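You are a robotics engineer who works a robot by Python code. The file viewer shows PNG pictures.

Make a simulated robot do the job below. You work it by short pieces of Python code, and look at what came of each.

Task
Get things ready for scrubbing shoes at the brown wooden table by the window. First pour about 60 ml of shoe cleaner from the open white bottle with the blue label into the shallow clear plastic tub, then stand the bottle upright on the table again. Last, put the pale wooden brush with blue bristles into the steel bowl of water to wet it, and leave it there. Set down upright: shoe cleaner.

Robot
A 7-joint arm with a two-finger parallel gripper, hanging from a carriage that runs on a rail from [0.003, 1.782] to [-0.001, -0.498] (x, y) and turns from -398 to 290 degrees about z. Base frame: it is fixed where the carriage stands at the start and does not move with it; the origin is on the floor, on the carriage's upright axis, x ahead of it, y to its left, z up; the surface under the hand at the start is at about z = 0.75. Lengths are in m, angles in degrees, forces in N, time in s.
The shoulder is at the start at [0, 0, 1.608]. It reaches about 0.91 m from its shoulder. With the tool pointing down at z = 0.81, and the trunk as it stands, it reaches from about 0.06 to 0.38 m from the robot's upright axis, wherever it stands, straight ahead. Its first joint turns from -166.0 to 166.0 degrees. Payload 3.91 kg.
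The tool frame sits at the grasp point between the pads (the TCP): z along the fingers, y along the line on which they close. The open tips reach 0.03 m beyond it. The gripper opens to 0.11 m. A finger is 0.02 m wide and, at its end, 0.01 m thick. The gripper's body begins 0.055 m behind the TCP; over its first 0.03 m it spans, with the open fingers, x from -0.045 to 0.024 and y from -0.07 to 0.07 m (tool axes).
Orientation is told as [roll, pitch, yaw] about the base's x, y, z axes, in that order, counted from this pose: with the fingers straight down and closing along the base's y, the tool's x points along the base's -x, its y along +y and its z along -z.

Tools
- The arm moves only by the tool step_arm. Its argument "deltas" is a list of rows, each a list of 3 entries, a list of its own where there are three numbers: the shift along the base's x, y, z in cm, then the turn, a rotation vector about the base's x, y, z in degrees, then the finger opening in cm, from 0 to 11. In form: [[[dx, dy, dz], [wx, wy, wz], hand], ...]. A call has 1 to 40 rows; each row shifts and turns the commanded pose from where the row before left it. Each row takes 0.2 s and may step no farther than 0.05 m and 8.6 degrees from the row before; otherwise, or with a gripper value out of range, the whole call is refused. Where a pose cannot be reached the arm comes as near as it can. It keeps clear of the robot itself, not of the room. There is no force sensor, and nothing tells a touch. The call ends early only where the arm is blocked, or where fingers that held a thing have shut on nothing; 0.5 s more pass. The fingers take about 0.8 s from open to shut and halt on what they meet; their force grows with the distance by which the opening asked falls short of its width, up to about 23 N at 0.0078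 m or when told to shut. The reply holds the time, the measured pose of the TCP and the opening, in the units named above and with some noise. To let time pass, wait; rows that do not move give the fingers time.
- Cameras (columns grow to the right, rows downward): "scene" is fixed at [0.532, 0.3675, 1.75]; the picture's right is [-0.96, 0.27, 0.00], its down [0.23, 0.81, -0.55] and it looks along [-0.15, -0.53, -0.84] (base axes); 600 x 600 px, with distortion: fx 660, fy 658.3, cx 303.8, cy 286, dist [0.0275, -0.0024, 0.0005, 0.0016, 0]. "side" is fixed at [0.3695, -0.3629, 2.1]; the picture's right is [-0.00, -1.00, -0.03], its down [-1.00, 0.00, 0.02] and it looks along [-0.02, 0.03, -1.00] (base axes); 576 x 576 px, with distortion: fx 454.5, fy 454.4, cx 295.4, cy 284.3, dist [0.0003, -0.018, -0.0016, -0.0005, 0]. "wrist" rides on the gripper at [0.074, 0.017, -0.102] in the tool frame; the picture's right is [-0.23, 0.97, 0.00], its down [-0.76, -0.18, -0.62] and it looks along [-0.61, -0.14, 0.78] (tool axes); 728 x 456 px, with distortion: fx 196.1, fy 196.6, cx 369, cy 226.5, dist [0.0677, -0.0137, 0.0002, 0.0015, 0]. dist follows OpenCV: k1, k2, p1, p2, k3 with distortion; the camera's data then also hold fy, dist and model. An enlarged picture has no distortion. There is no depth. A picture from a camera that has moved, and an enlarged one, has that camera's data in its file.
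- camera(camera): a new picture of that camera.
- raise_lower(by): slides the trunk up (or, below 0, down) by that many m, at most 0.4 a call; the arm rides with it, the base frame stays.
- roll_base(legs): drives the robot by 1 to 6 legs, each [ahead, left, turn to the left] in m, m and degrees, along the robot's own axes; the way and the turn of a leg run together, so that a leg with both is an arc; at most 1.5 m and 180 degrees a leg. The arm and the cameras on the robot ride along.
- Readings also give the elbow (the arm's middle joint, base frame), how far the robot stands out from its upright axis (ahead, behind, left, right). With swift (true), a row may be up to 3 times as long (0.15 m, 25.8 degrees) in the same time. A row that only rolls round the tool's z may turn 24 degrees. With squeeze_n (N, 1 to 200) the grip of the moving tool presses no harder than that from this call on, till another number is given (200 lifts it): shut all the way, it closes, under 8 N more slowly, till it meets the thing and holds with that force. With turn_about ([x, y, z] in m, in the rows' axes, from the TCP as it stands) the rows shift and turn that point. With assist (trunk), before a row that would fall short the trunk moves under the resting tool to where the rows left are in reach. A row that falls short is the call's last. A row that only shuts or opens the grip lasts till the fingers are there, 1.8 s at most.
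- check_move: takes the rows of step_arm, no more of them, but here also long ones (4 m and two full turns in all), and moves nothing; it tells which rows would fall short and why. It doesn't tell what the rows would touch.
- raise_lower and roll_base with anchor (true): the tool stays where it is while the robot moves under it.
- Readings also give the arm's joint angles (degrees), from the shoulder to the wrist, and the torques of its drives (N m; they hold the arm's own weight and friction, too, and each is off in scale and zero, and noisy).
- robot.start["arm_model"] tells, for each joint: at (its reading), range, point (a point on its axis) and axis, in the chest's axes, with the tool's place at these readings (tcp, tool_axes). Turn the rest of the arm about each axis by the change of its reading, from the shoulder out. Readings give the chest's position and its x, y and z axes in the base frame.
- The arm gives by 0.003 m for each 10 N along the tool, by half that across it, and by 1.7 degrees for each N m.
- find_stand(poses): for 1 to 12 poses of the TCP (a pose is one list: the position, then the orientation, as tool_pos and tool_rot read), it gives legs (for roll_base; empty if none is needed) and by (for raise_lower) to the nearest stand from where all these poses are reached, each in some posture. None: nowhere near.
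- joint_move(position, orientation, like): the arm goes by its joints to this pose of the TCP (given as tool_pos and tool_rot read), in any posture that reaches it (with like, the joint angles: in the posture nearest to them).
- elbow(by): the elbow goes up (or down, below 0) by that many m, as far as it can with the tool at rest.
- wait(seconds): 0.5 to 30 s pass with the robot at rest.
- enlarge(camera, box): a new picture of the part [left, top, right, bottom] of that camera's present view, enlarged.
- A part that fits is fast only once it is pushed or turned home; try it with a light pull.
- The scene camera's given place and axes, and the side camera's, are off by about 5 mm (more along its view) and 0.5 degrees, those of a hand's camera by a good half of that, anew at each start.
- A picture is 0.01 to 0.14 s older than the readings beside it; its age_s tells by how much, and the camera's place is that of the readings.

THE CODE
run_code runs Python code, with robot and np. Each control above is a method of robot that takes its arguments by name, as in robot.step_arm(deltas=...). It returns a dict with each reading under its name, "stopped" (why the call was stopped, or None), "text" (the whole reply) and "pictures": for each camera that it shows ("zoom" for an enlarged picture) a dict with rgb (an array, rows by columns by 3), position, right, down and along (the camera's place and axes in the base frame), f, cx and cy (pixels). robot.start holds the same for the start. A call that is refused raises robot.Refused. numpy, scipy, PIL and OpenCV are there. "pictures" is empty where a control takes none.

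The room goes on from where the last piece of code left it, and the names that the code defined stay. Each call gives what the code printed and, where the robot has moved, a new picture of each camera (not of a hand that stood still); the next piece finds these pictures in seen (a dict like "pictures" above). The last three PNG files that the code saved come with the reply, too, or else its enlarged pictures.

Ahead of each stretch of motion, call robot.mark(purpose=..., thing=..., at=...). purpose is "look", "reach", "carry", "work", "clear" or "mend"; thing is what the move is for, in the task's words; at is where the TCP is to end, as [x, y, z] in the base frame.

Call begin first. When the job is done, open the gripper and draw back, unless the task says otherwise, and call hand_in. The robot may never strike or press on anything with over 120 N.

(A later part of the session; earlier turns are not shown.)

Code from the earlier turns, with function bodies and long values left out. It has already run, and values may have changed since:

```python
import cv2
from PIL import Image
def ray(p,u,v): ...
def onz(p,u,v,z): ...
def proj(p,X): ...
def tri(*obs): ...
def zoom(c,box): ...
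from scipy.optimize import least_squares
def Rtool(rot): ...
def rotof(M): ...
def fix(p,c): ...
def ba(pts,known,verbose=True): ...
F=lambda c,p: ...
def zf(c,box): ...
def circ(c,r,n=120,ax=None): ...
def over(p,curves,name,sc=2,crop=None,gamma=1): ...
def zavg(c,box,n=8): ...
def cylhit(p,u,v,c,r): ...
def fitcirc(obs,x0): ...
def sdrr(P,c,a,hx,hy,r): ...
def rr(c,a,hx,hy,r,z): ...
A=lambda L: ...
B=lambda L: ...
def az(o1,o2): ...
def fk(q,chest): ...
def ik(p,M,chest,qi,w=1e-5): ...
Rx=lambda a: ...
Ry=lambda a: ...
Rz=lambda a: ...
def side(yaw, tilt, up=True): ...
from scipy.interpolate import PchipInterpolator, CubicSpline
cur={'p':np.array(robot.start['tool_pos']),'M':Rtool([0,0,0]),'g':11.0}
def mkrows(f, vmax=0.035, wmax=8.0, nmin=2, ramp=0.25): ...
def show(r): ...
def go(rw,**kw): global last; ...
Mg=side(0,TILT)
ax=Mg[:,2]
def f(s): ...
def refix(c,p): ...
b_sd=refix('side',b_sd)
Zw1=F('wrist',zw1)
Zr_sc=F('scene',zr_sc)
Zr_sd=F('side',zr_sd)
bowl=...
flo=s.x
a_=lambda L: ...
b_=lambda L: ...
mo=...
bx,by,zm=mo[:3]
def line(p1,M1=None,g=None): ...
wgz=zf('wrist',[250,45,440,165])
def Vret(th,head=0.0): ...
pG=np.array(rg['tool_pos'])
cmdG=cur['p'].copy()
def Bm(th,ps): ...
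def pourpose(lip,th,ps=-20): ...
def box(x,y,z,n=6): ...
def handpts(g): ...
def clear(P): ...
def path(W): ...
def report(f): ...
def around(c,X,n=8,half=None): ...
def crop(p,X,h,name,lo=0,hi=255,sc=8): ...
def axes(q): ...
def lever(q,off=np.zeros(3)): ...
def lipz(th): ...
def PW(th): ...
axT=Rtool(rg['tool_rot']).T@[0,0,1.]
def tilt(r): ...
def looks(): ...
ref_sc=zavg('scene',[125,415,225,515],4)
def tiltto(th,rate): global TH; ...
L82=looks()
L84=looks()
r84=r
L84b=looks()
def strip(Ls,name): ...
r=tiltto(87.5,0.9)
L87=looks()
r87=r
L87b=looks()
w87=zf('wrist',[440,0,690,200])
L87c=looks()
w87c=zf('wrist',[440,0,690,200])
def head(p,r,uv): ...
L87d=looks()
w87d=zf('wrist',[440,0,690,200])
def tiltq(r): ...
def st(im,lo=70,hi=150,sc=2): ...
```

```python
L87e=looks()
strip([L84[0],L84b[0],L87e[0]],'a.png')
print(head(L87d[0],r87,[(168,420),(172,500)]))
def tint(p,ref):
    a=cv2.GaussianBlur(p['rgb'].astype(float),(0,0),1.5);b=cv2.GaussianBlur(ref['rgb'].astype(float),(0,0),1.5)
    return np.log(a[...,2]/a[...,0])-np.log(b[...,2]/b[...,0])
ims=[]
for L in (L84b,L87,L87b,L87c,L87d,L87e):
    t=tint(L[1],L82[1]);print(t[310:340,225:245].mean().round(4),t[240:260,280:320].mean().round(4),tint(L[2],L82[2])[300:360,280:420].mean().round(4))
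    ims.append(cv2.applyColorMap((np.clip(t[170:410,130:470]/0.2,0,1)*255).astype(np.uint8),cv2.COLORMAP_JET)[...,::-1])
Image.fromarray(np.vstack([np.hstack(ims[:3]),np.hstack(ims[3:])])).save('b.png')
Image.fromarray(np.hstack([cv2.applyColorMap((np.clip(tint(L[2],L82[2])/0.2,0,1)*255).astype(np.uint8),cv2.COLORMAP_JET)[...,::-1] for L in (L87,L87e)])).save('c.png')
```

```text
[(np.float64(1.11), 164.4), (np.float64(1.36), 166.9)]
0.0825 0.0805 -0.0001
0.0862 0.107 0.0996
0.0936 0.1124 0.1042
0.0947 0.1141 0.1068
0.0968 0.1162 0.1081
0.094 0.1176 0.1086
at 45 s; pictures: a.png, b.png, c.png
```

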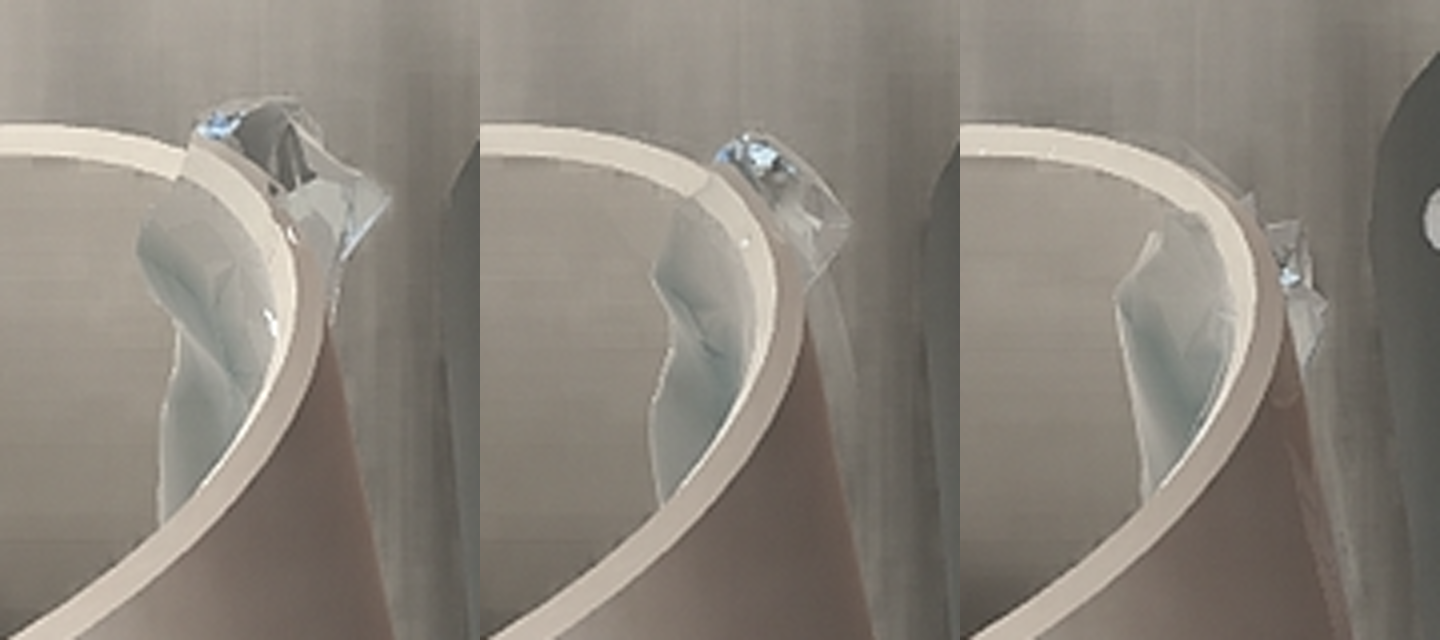

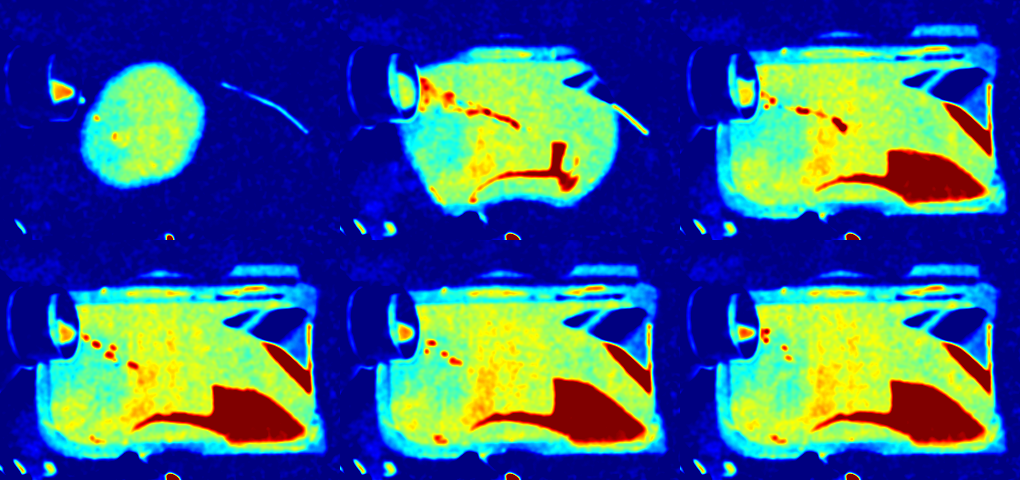

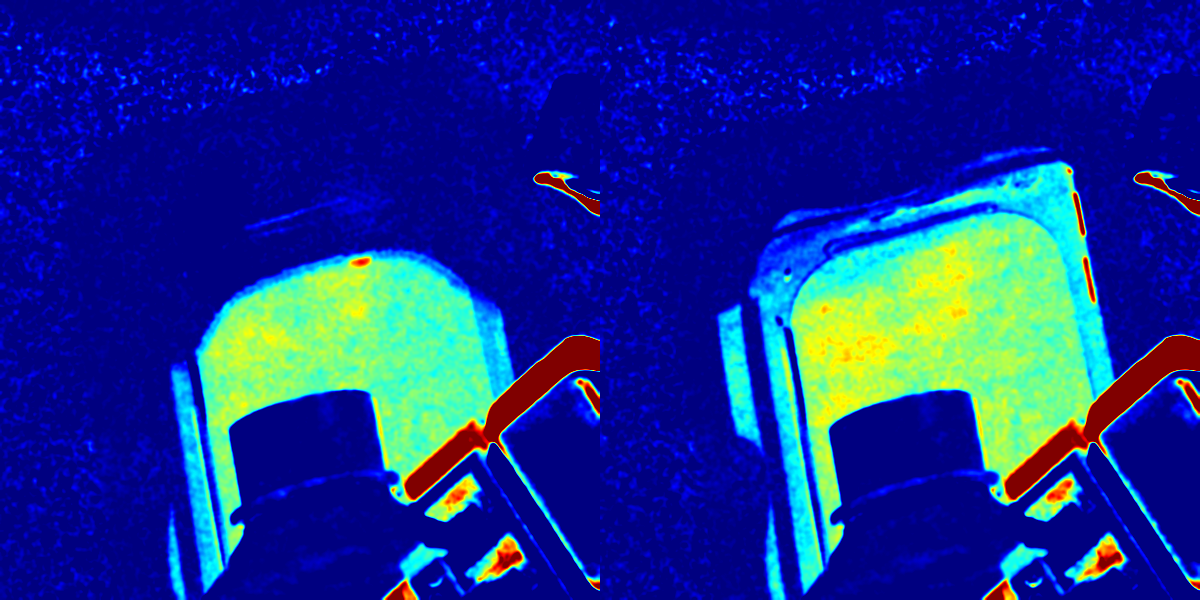

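```python
r=tiltto(87.85,0.5);r88=r;print(tiltq(r))
L88=looks()
robot.wait(seconds=1.5)
L88b=looks()
strip([L87e[0],L88[0],L88b[0]],'a.png')
```

```text
{'stopped': None, 'time_s': 48.3, 'tool_pos': [0.6055, 0.1445, 0.8574], 'tool_rot': [-70.5, -5.3, 110.5], 'finger_gap': 0.0654, 'joint angles': [-47.0, 74.5, 135.2, 83.6, 13.9, -63.8, 143.9], 'joint torques': [1.31, 19.64, -9.38, -1.12, 1.0, -1.2, -0.01], 'elbow': [0.2457, 0.2286, 1.1787], 'chest position': [-0.0009, 0.0001, 1.2989]}
err [-0.0024 -0.0005 -0.0022] [-0.08  0.06 -0.2 ]
tilt 87.98401528500229
87.95798221881815
at 51 s; pictures: scene, wrist, side, a.png
```

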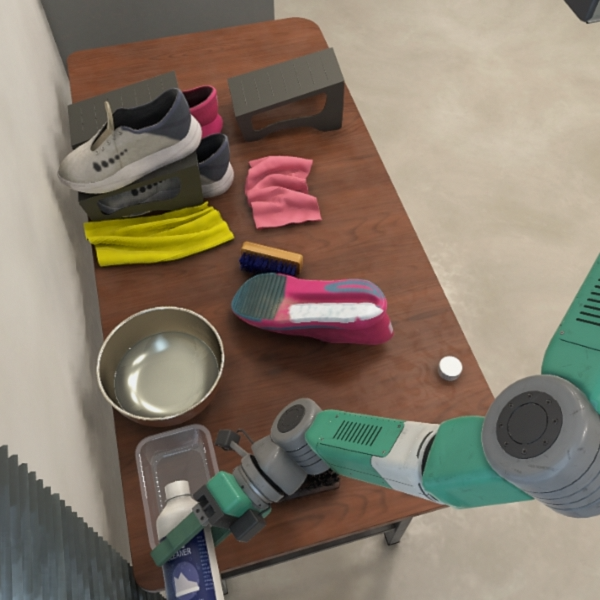

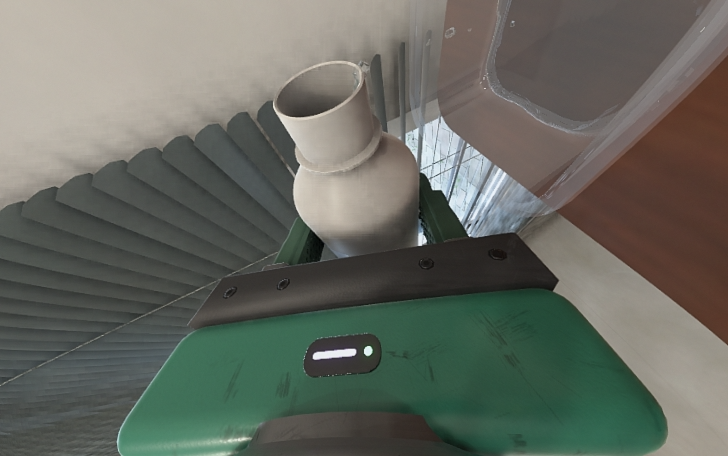

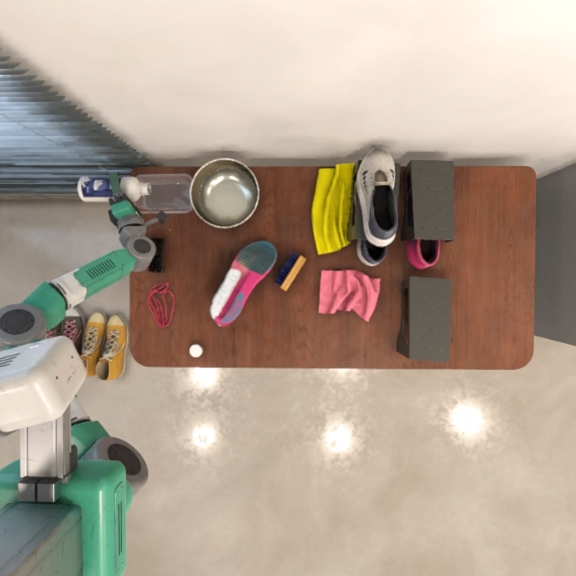

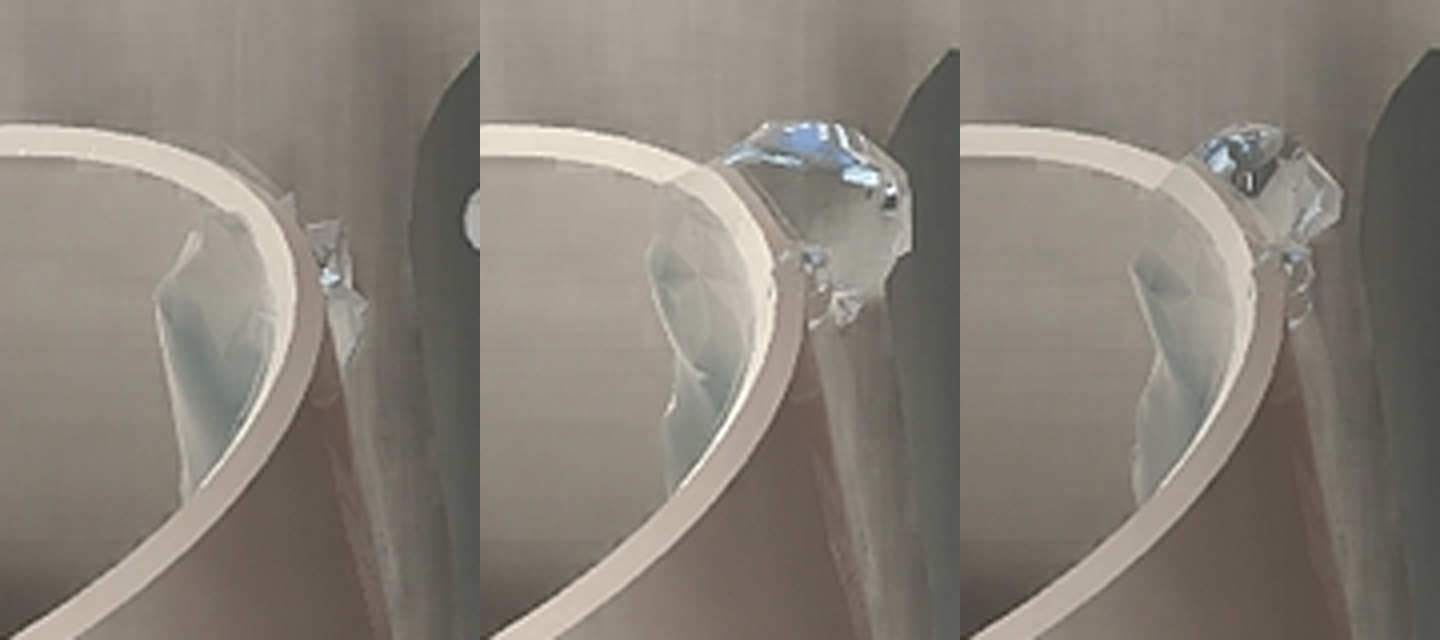

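```python
r=tiltto(74,4)
L74=looks();w74=zf('wrist',[440,0,690,200])
```

```text
{'stopped': None, 'time_s': 54.6, 'tool_pos': [0.6072, 0.1458, 0.8618], 'tool_rot': [-65.5, 7.4, 110.7], 'finger_gap': 0.0653, 'joint angles': [-51.5, 75.1, 132.1, 86.2, 13.5, -55.2, 136.9], 'joint torques': [1.05, 20.02, -9.8, -0.42, 1.01, -0.91, 0.0], 'elbow': [0.2294, 0.2476, 1.184], 'chest position': [-0.0008, 0.0002, 1.299]}
err [-0.0007  0.0004 -0.0009] [ 0.13  0.25 -0.13]
tilt 74.34038344930708
at 55 s; pictures: scene, wrist, side, 172_zoom.png, 173_zoom.png, 174_zoom.png
```

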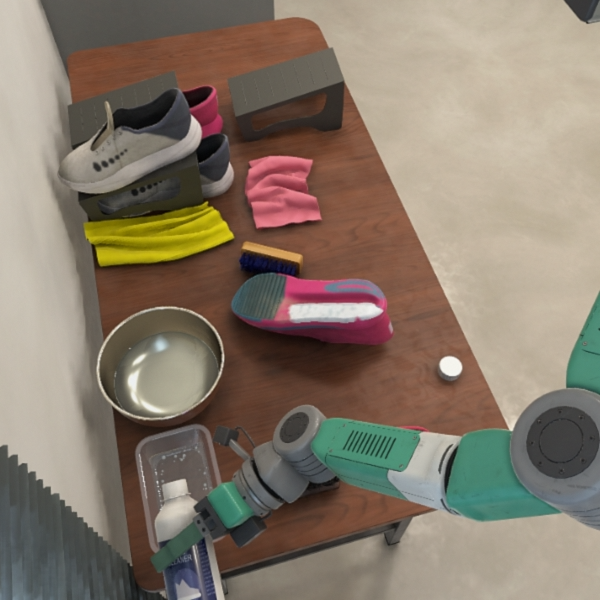

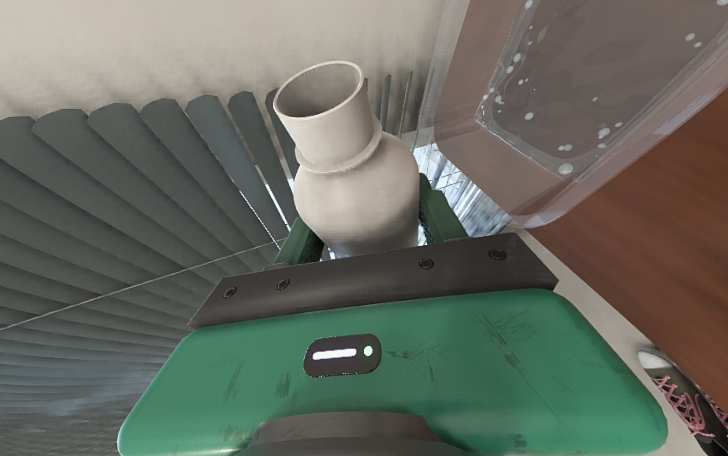

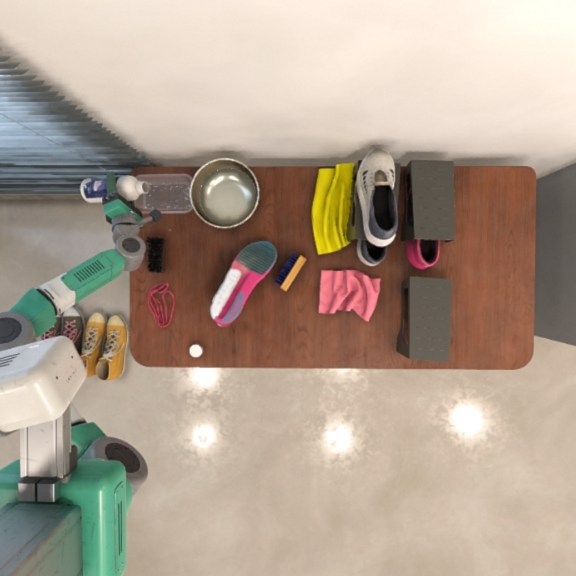

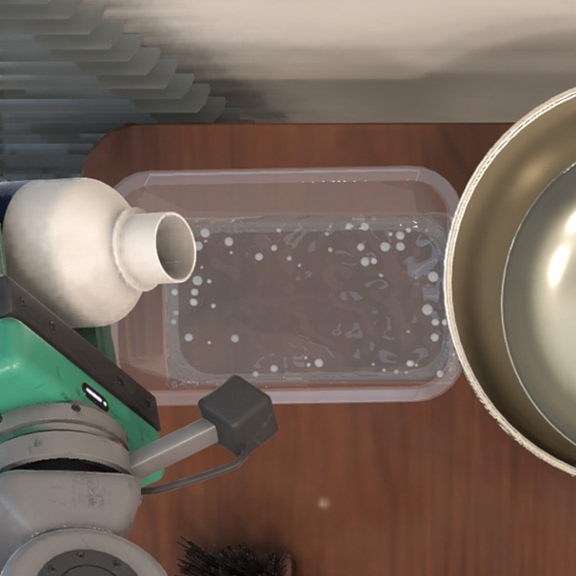

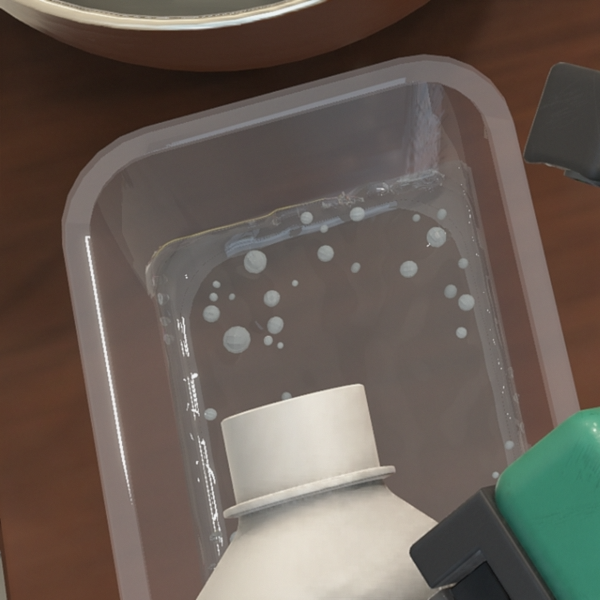

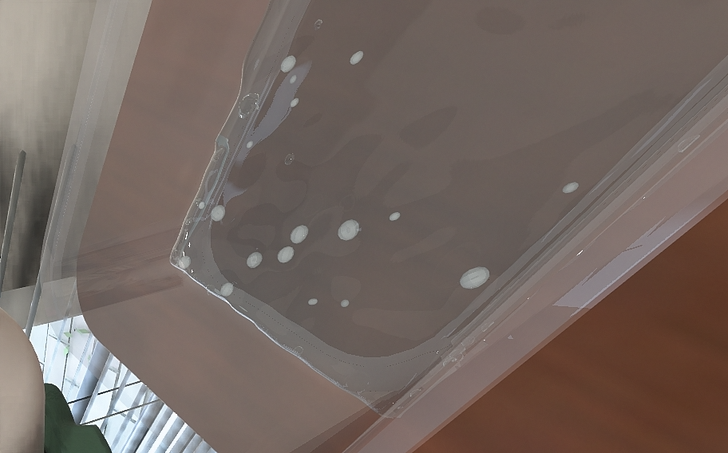

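```python
robot.wait(seconds=2)
Q_w=zf('wrist',[440,0,690,200]);Q_sd=zf('side',[116,146,212,242]);Q_sc=zf('scene',[125,415,225,515])
over(Q_w,[],'a.png',2,[100,0,700,453]);over(Q_sd,[],'b.png',3,[140,190,470,410]);over(Q_sc,[],'c.png',2,[110,130,560,600])
```

```text
at 58 s; pictures: scene, wrist, side, a.png, b.png, c.png
```

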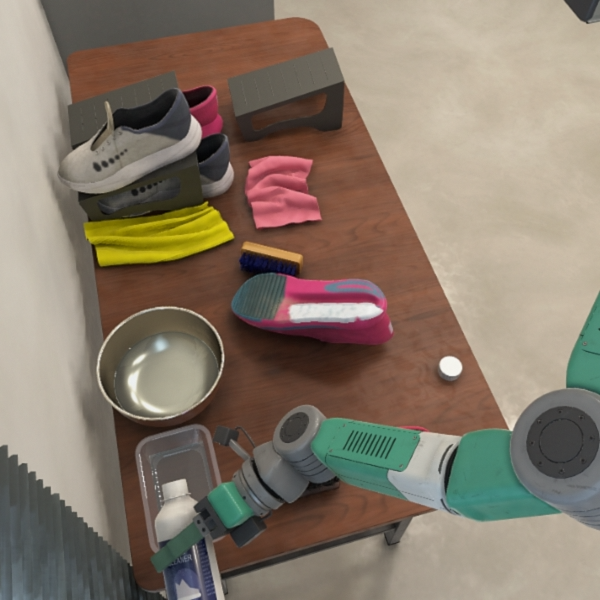

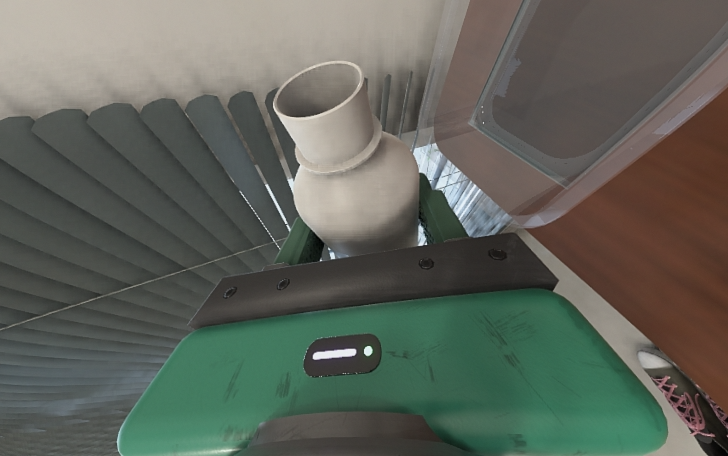

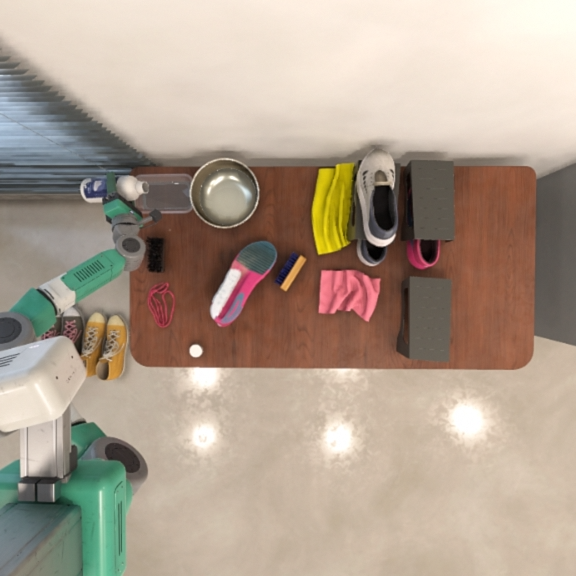

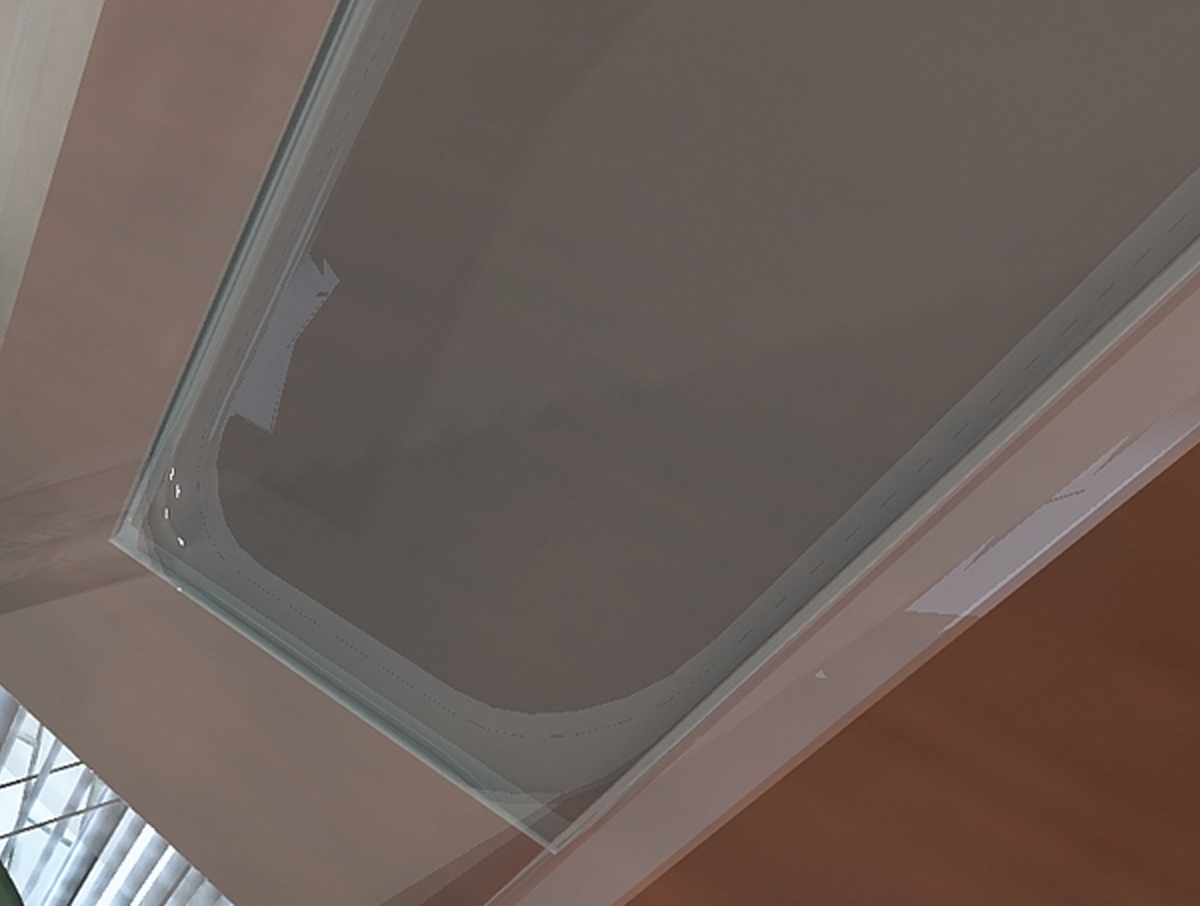

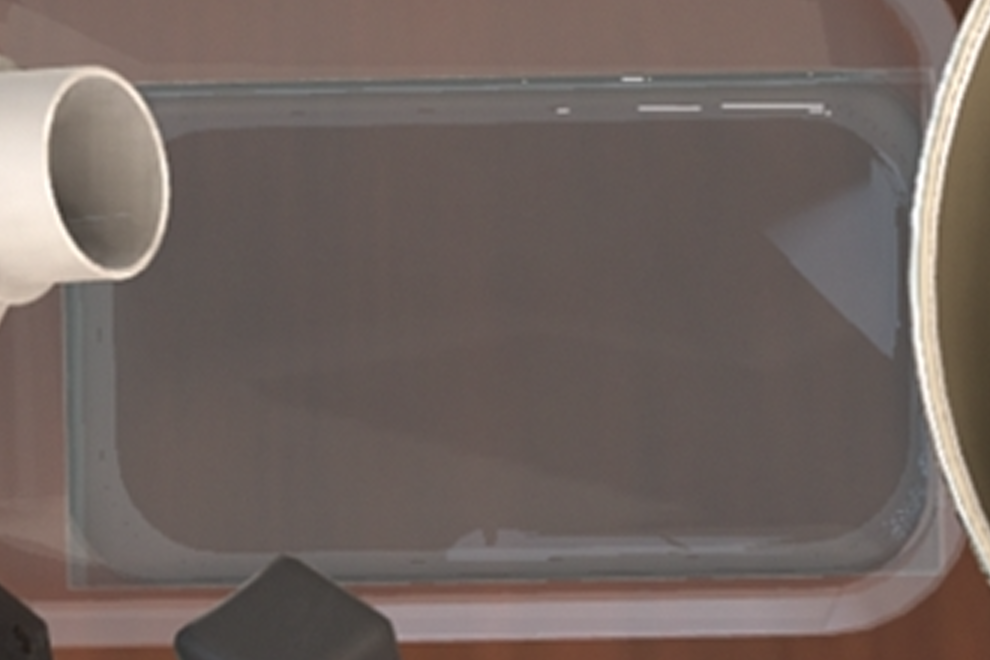

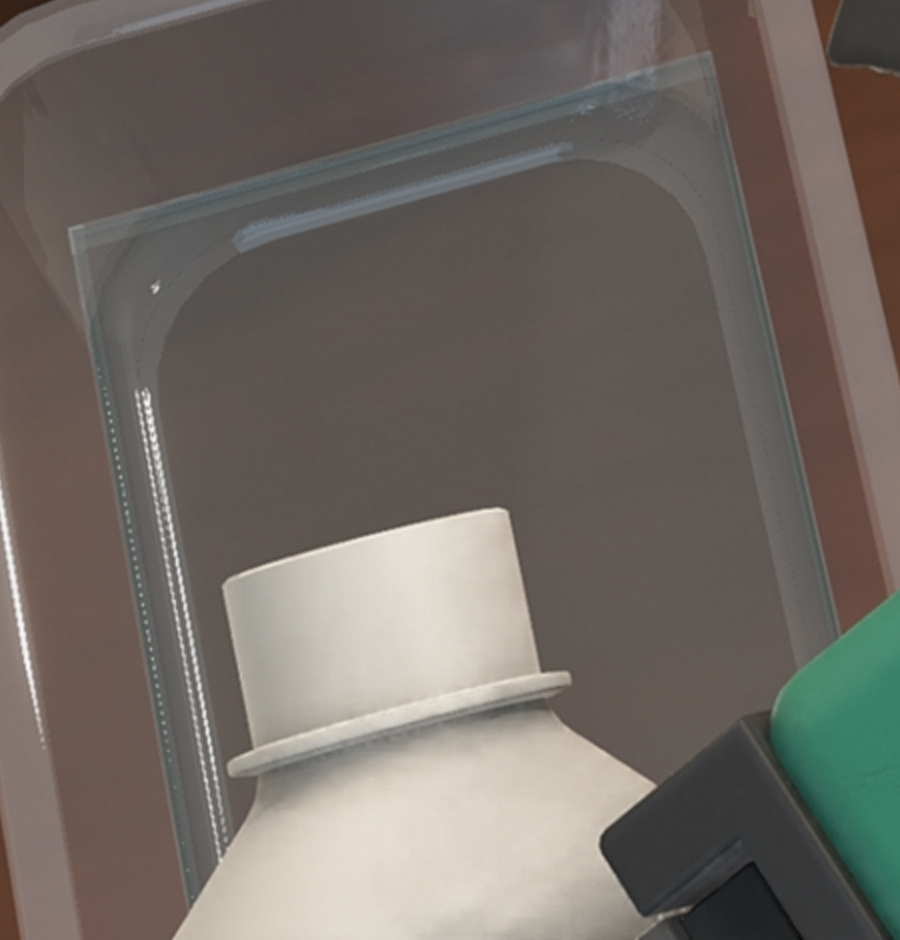

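```python
cw=lambda L:[(100+u/2-.25,v/2-.25) for u,v in L];cd=lambda L:[(140+u/3-.33,190+v/3-.33) for u,v in L];cc=lambda L:[(110+u/2-.25,130+v/2-.25) for u,v in L]
V=[Q_w,Q_sd,Q_sc]
fl=[cw([(420,2),(335,190),(218,470),(240,545),(340,612),(450,685),(540,713),(670,676),(880,468),(1190,172)]),cd([(230,128),(500,123),(790,119),(114,300),(117,440),(140,520),(220,552),(420,549),(907,440),(880,517)]),cc([(157,370),(180,295),(260,245),(400,204),(560,160),(660,180),(708,260),(750,460),(795,660)])]
pl=[cw([(337,2),(210,305),(111,540),(300,673),(554,853),(750,671),(1195,264)]),cd([(160,81),(520,75),(934,68),(64,310),(69,590),(500,584),(941,577)]),cc([(68,229),(400,137),(709,51),(775,350),(836,630),(125,570),(182,890)])]
def fitpool(use):
    def res(x):
        o=[]
        for k in use:
            c=x[7+2*k:9+2*k]
            o+=[sdrr(onz(V[k],u,v,.748),c,x[13+k],x[0],x[1],x[2]) for u,v in fl[k]]
            o+=[sdrr(onz(V[k],u,v,.748+x[5]),c,x[13+k],x[3],x[4],1e-5) for u,v in pl[k]]
        return o
    s=least_squares(res,[.035,.066,.016,.042,.073,.005,0]+[.61,.049]*3+[.01]*3,x_scale=.001);x=s.x
    print(use,x[:6],'rms',np.std(s.fun).round(5),'area cm2',4*x[3]*x[4]*1e4,'ml',4*x[3]*x[4]*x[5]*1e6)
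for use in([0,1,2],[1,2],[0,2],[0]): fitpool(use)
Image.fromarray(np.hstack([st(Q_w['rgb'][215:305,140:230],80,160,7),st(Q_sc['rgb'][225:315,130:220],70,140,7)])).save('a.png')
```

```text
[0, 1, 2] [0.0355 0.0661 0.0164 0.042  0.0726 0.0065] rms 0.00028 area cm2 121.8796259238814 ml 79.03884922661194
[1, 2] [0.0352 0.066  0.0157 0.0418 0.0727 0.0058] rms 0.00016 area cm2 121.38848663524325 ml 69.8391875148767
[0, 2] [0.0357 0.2792 0.0169 0.042  0.2856 0.0066] rms 0.00027 area cm2 479.8049120299569 ml 318.7009774186149
[0] [0.0359 0.2777 0.0172 0.0425 0.2845 0.006 ] rms 0.00016 area cm2 483.15486406635745 ml 292.0120849813575
at 58 s; pictures: a.png
```

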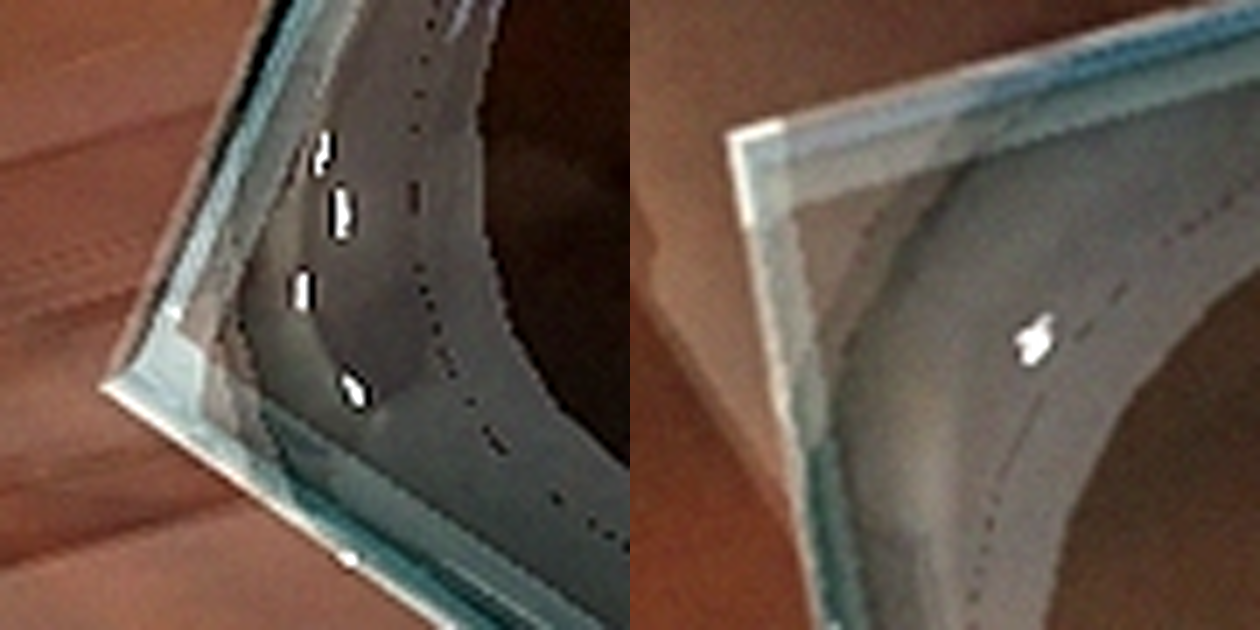

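```python
for p,a,b in [(Q_w,(140+103/7-.43,215+385/7-.43),(140+250/7-.43,215+398/7-.43)),(Q_sc,(130+97/7-.43,225+133/7-.43),(130+163/7-.43,225+208/7-.43))]:
    top=onz(p,*a,.7542)
    print([(d,((onz(p,*b,.7542-d/1000)-top)[:2]*1000).round(1).tolist()) for d in (3,4,5,6,7)])
pdown=cmdG+[0,-0.008,-0.0005]
Wr=[PW(74),PW(62),[.608,.125,.907,45,-20],[.606,.085,.95,22,-18],[.603,0.0,.975,2,-14],[.60,-.1,.985,0,-9],[.597,-.225,.985,0,-3],[.597,-.282,.968,0,0],[pdown[0],pdown[1],.925,0,0],[*pdown,0,0]]
report(path(Wr))
rows,end=mkrows(path(Wr[:-1]+[[*(pdown+[0,0,.012]),0,0]]),vmax=0.032,wmax=6.5,ramp=0.15)
print(len(rows));print(np.array([x[0] for x in rows[-8:]]))
```

```text
[(3, [-6.1, -1.8]), (4, [-5.4, -1.3]), (5, [-4.6, -0.7]), (6, [-3.9, -0.2]), (7, [-3.2, 0.4])]
[(3, [-1.5, 2.3]), (4, [-1.4, 1.9]), (5, [-1.3, 1.5]), (6, [-1.1, 1.1]), (7, [-1.0, 0.7])]
{'bowl': (0.02, 1.0), 'tub': (0.017, 0.0), 'bbrush': (0.056, 0.0), 'table': (0.001, 1.0), 'wall': (0.052, 0.12)}
28
[[-0.0202 -3.1779 -0.0349]
 [ 0.     -3.094  -0.6981]
 [-0.0045 -2.5382 -1.7905]
 [-0.0201 -1.0662 -2.972 ]
 [-0.0008 -0.0319 -2.648 ]
 [ 0.      0.     -1.8925]
 [ 0.      0.     -1.1355]
 [ 0.      0.     -0.3785]]
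at 58 s; pictures: none, as the robot has not moved
```

```python
rest=rows[-1][0][2]-1.2
rows2=rows[:-1]+[[[0,0,rest*k],[0,0,0],5.0] for k in (.44,.29,.18,.09)]
robot.mark(purpose='carry',thing='bottle of shoe cleaner, upright on the table',at=pdown.tolist())
r=go((rows2,(pdown.copy(),Mg.copy(),5.0)))
print(np.array(r['tool_pos'])-pG,tilt(r))
d_sd=zavg('side',[232,146,328,242],6);d_sc=zf('scene',[98,222,198,322]);d_w=zf('wrist',[250,45,440,165])
cs=[circ([bx,by-.008,zm],0.0142),circ([bx,by-.008,.757],0.033)]
over(d_sd,cs,'a.png',3,[180,150,420,410]);over(d_sc,cs,'b.png',2,[100,30,520,560]);Image.fromarray(np.vstack([wgz['rgb'],d_w['rgb']])).save('c.png')
```

```text
{'stopped': None, 'time_s': 64.0, 'tool_pos': [0.5952, -0.3003, 0.8578], 'tool_rot': [0.3, 67.9, -179.9], 'finger_gap': 0.0653, 'joint angles': [-6.4, 44.5, 88.5, 68.1, 25.9, -63.3, 84.3], 'joint torques': [1.33, 13.68, -6.75, 3.1, 0.29, 0.15, -0.08], 'elbow': [0.2523, -0.0103, 1.046], 'chest position': [-0.0005, 0.0002, 1.2985]}
err [-0.0015 -0.0006  0.0003] [-0.11  0.1  -0.18]
[-0.0006 -0.0086  0.0019] 0.15061284675313674
at 64 s; pictures: scene, wrist, side, a.png, b.png, c.png
```

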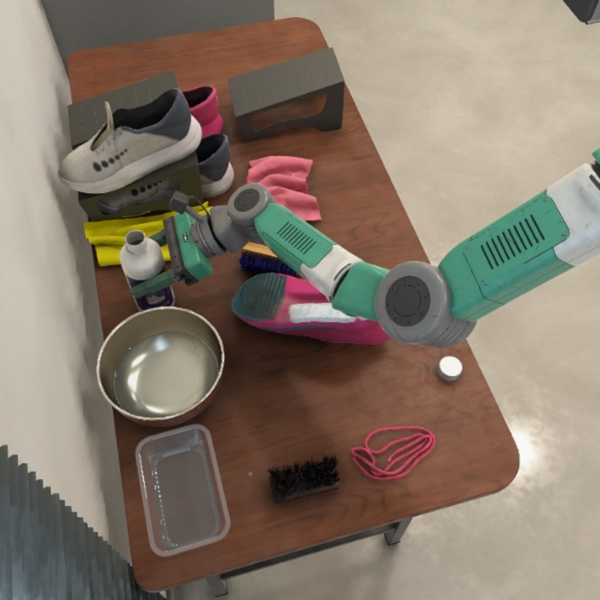

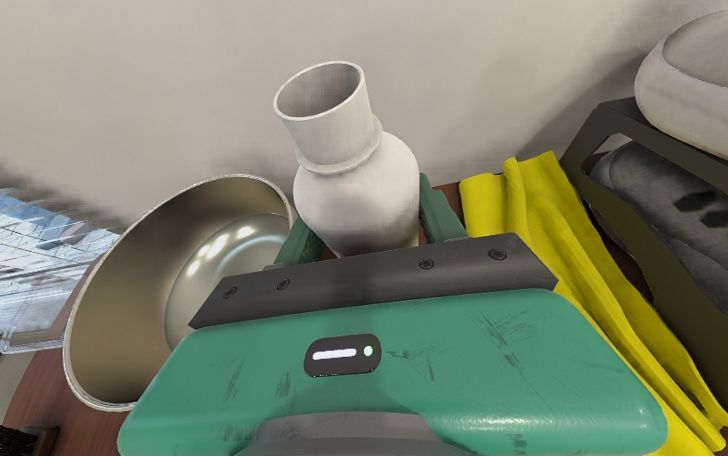

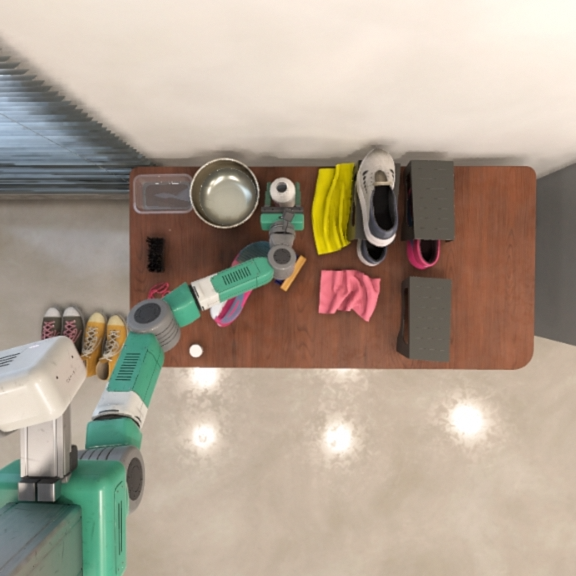

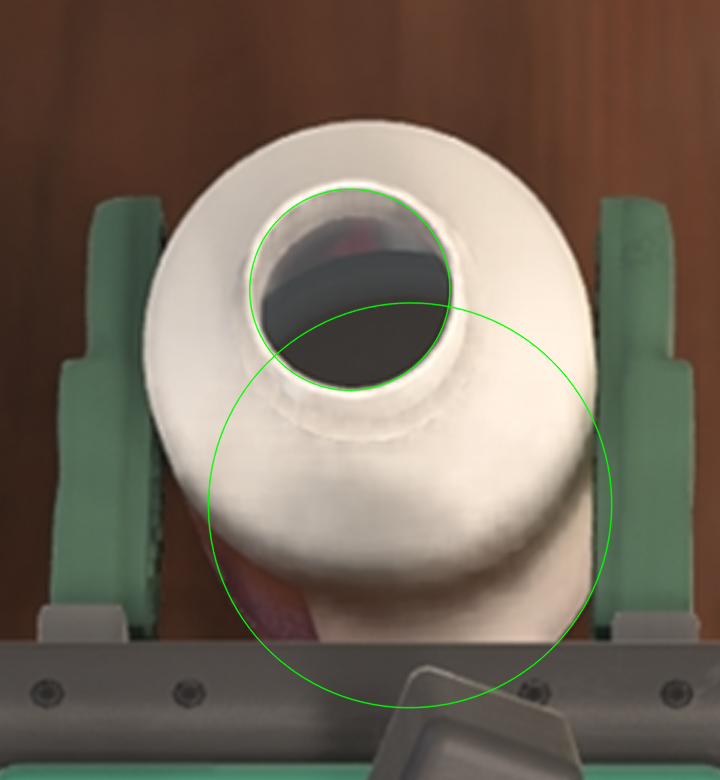

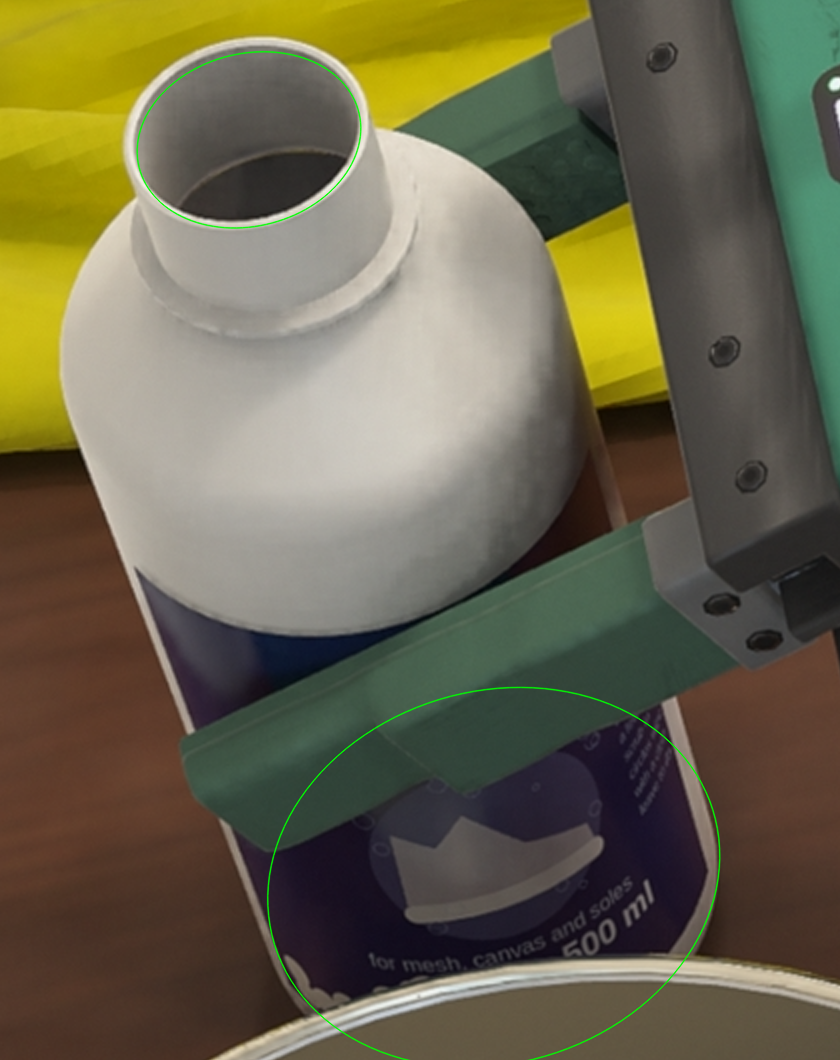

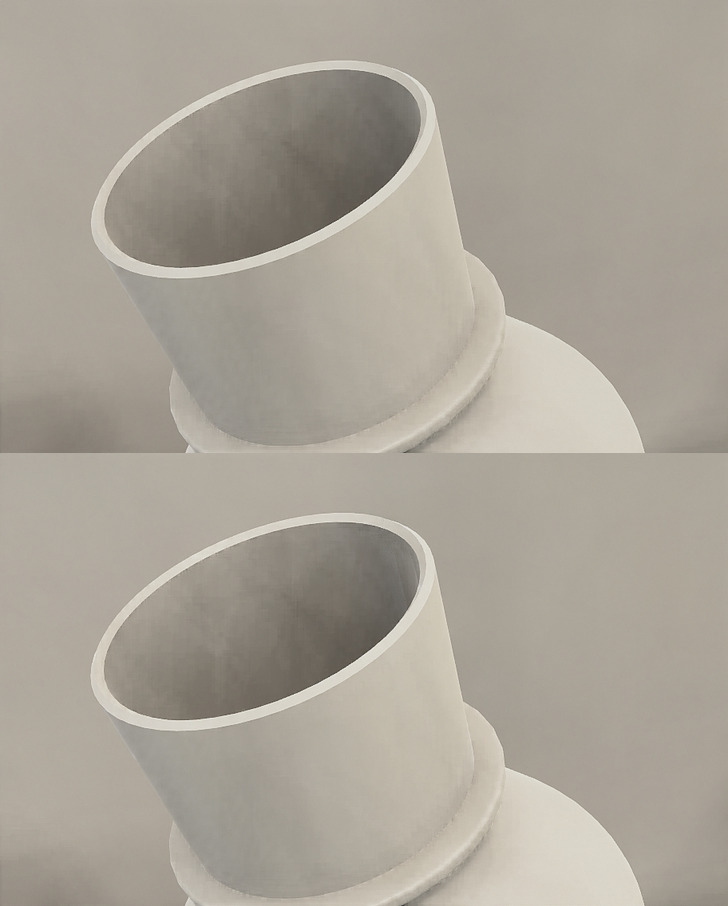

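```python
print(lever(r['joint angles']).round(2))
c2=onz(d_sd,180+351/3-.33,150+288/3-.33,zm)[:2]
print('after',[cylhit(d_sd,180+u/3-.33,150+v/3-.33,c2,.032)[2].round(4) for u,v in [(400,251),(340,258),(290,280),(400,304)]])
print('before',[cylhit(b_sd,232+u/10-.45,200+v/10-.45,mo[:2],.032)[2].round(4) for u,v in [(420,265),(330,298),(620,468)]])
a1=tri((Zr_sd,333,181),(Zw1,335,368),(Zr_sc,128,228))[0];a2=tri((Zr_sd,212,374),(Zw1,457,153),(Zr_sc,476,317))[0]
k1=tri((Zr_sd,366,205),(Zr_sc,155,189))[0];k2=tri((Zr_sd,246,394),(Zr_sc,490,271))[0]
ub=(a1+k1-a2-k2);ub[2]=0;ub/=np.linalg.norm(ub);nb=np.array([-ub[1],ub[0],0]);cb0=(a1+a2)/2;yawb=np.degrees(np.arctan2(ub[1],ub[0]))
loc=lambda X:np.array([(X-cb0)@ub,(X-cb0)@nb,X[2]]).round(4)
print(cb0,yawb,[loc(x) for x in (a1,a2,k1,k2)])
print('back',loc(onz(Zr_sd,311,299,.78)),'bristle tips',[loc(onz(Zr_sd,u,v,.782)) for u,v in [(289,163),(233,252),(177,341)]])
print('shoe edge',[loc(onz(Zr_sd,u,v,.81)) for u,v in [(191,175),(183,222),(148,275),(115,312),(72,352),(35,405)]])
Mb=side(yawb,76)
pb=cb0+0.003*nb-0.005*ub;pb[2]=0.793
ppb=pb-0.075*Mb[:,2]
def path2(W):
    W=np.array(W,float);t=np.r_[0,np.cumsum(np.linalg.norm(np.diff(W[:,:5]*[1,1,1,.002,.002],axis=0),axis=1))];cs=PchipInterpolator(t/t[-1],W)
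    return lambda s:(cs(s)[:3],side(*cs(s)[3:5]),cs(s)[5])
W1=[[*cur['p'],0,22,8.6],[*(cur['p']-0.07*ax),0,22,8.6]]
W2=[W1[-1],[.46,-.308,.90,-14,46,7.5],[*ppb,yawb,76,6.2]]
pbowl=np.array([bowl[0],bowl[1],0.798])-0.005*ub
W3=[[*pb,yawb,76,6.2],[pb[0],pb[1],.90,yawb,76,6.2],[pbowl[0],pbowl[1],.92,yawb,76,6.2],[*pbowl,yawb,76,6.2]]
x=mkrows(path2(W1+W2[1:]+W3),vmax=.045,wmax=8,ramp=0);print(len(x[0]),robot.check_move(deltas=x[0])['text'])
```

```text
[ 0.    5.48 -2.51  2.37  1.66 -0.18 -0.  ]
after [np.float64(0.8026), np.float64(0.8037), np.float64(0.8041), np.float64(0.7602)]
before [np.float64(0.8264), np.float64(0.8262), np.float64(0.773)]
[ 0.3851 -0.3179  0.787 ] -32.375964779827 [array([0.0546, 0.0002, 0.7878]), array([-0.0546, -0.0002,  0.7861]), array([ 0.0534, -0.0186,  0.785 ]), array([-0.0538, -0.0182,  0.7862])]
back [ 0.0014 -0.0201  0.78  ] bristle tips [array([0.0511, 0.0239, 0.782 ]), array([0.0004, 0.0238, 0.782 ]), array([-0.0504,  0.0237,  0.782 ])]
shoe edge [array([0.0208, 0.0585, 0.81  ]), array([-0.    ,  0.0499,  0.81  ]), array([-0.0301,  0.0505,  0.81  ]), array([-0.0532,  0.0544,  0.81  ]), array([-0.0802,  0.0615,  0.81  ]), array([-0.1108,  0.063 ,  0.81  ])]
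23 every row is in reach
at 64 s; pictures: scene, wrist, side
```

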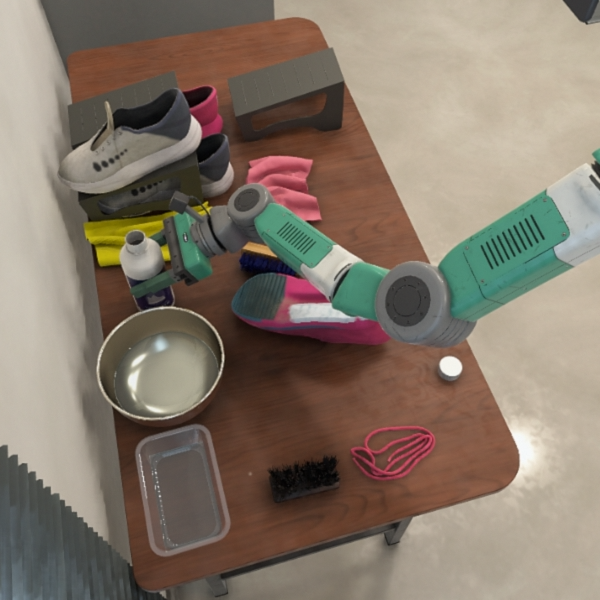

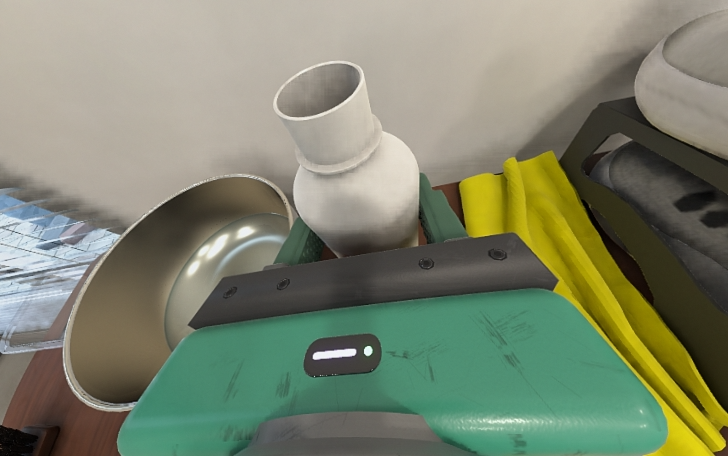

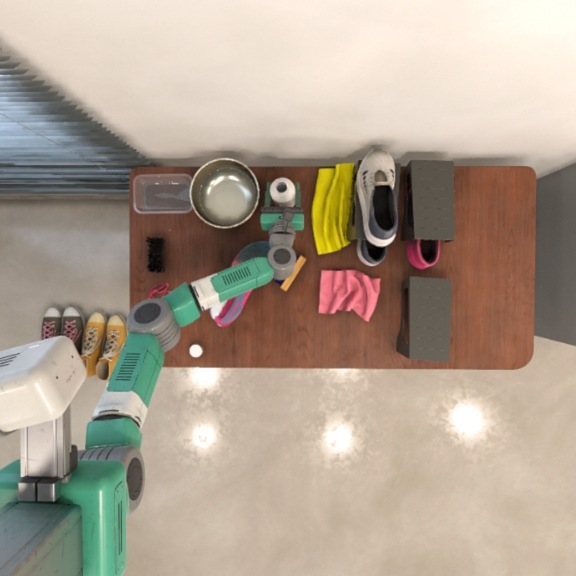

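```python
pb=cb0+0.001*nb+0.014*ub;pb[2]=0.792
ppb=pb-0.075*Mb[:,2]
robot.mark(purpose='clear',thing='bottle of shoe cleaner',at=(cur['p']-0.075*ax).tolist())
op=[[[0,0,0],[0,0,0],8.8]];cur['g']=8.8
rows,end=mkrows(line(cur['p']-0.075*ax),vmax=0.022,ramp=0.25)
r=go((op+rows,end))
W2=[[*cur['p'],0,22,8.8],[.46,-.31,.90,-13,44,7.5],[*ppb,yawb,76,5.7]]
robot.mark(purpose='reach',thing='pale wooden brush with blue bristles',at=pb.tolist())
r=go(mkrows(path2(W2),vmax=0.03,wmax=7.5,ramp=0.2))
g_w=zf('wrist',[270,100,500,270])
e_sd=zavg('side',[232,146,328,242],12)
Image.fromarray(g_w['rgb']).save('a.png')
```

```text
{'stopped': None, 'time_s': 66.0, 'tool_pos': [0.5259, -0.3026, 0.8852], 'tool_rot': [0.3, 67.9, -179.8], 'finger_gap': 0.0881, 'joint angles': [-15.3, 40.5, 94.9, 86.5, 28.0, -74.8, 89.7], 'joint torques': [1.69, 13.63, -8.43, 4.79, 1.09, -0.18, -0.12], 'elbow': [0.2303, 0.0224, 1.023], 'chest position': [-0.0006, 0.0002, 1.2985]}
err [-0.0013 -0.0029 -0.0004] [-0.11  0.1  -0.08]
{'stopped': None, 'time_s': 68.5, 'tool_pos': [0.3816, -0.3147, 0.8641], 'tool_rot': [0.2, 14.1, 147.9], 'finger_gap': 0.0569, 'joint angles': [-18.9, 46.6, 92.1, 101.0, -36.5, -86.5, 131.8], 'joint torques': [1.54, 13.25, -9.38, 4.39, 0.15, 0.03, -0.09], 'elbow': [0.2568, 0.0511, 1.0511], 'chest position': [-0.0007, 0.0002, 1.2985]}
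err [-0.0006  0.0001 -0.0007] [-0.22  0.02  0.23]
at 68 s; pictures: scene, wrist, side, a.png
```

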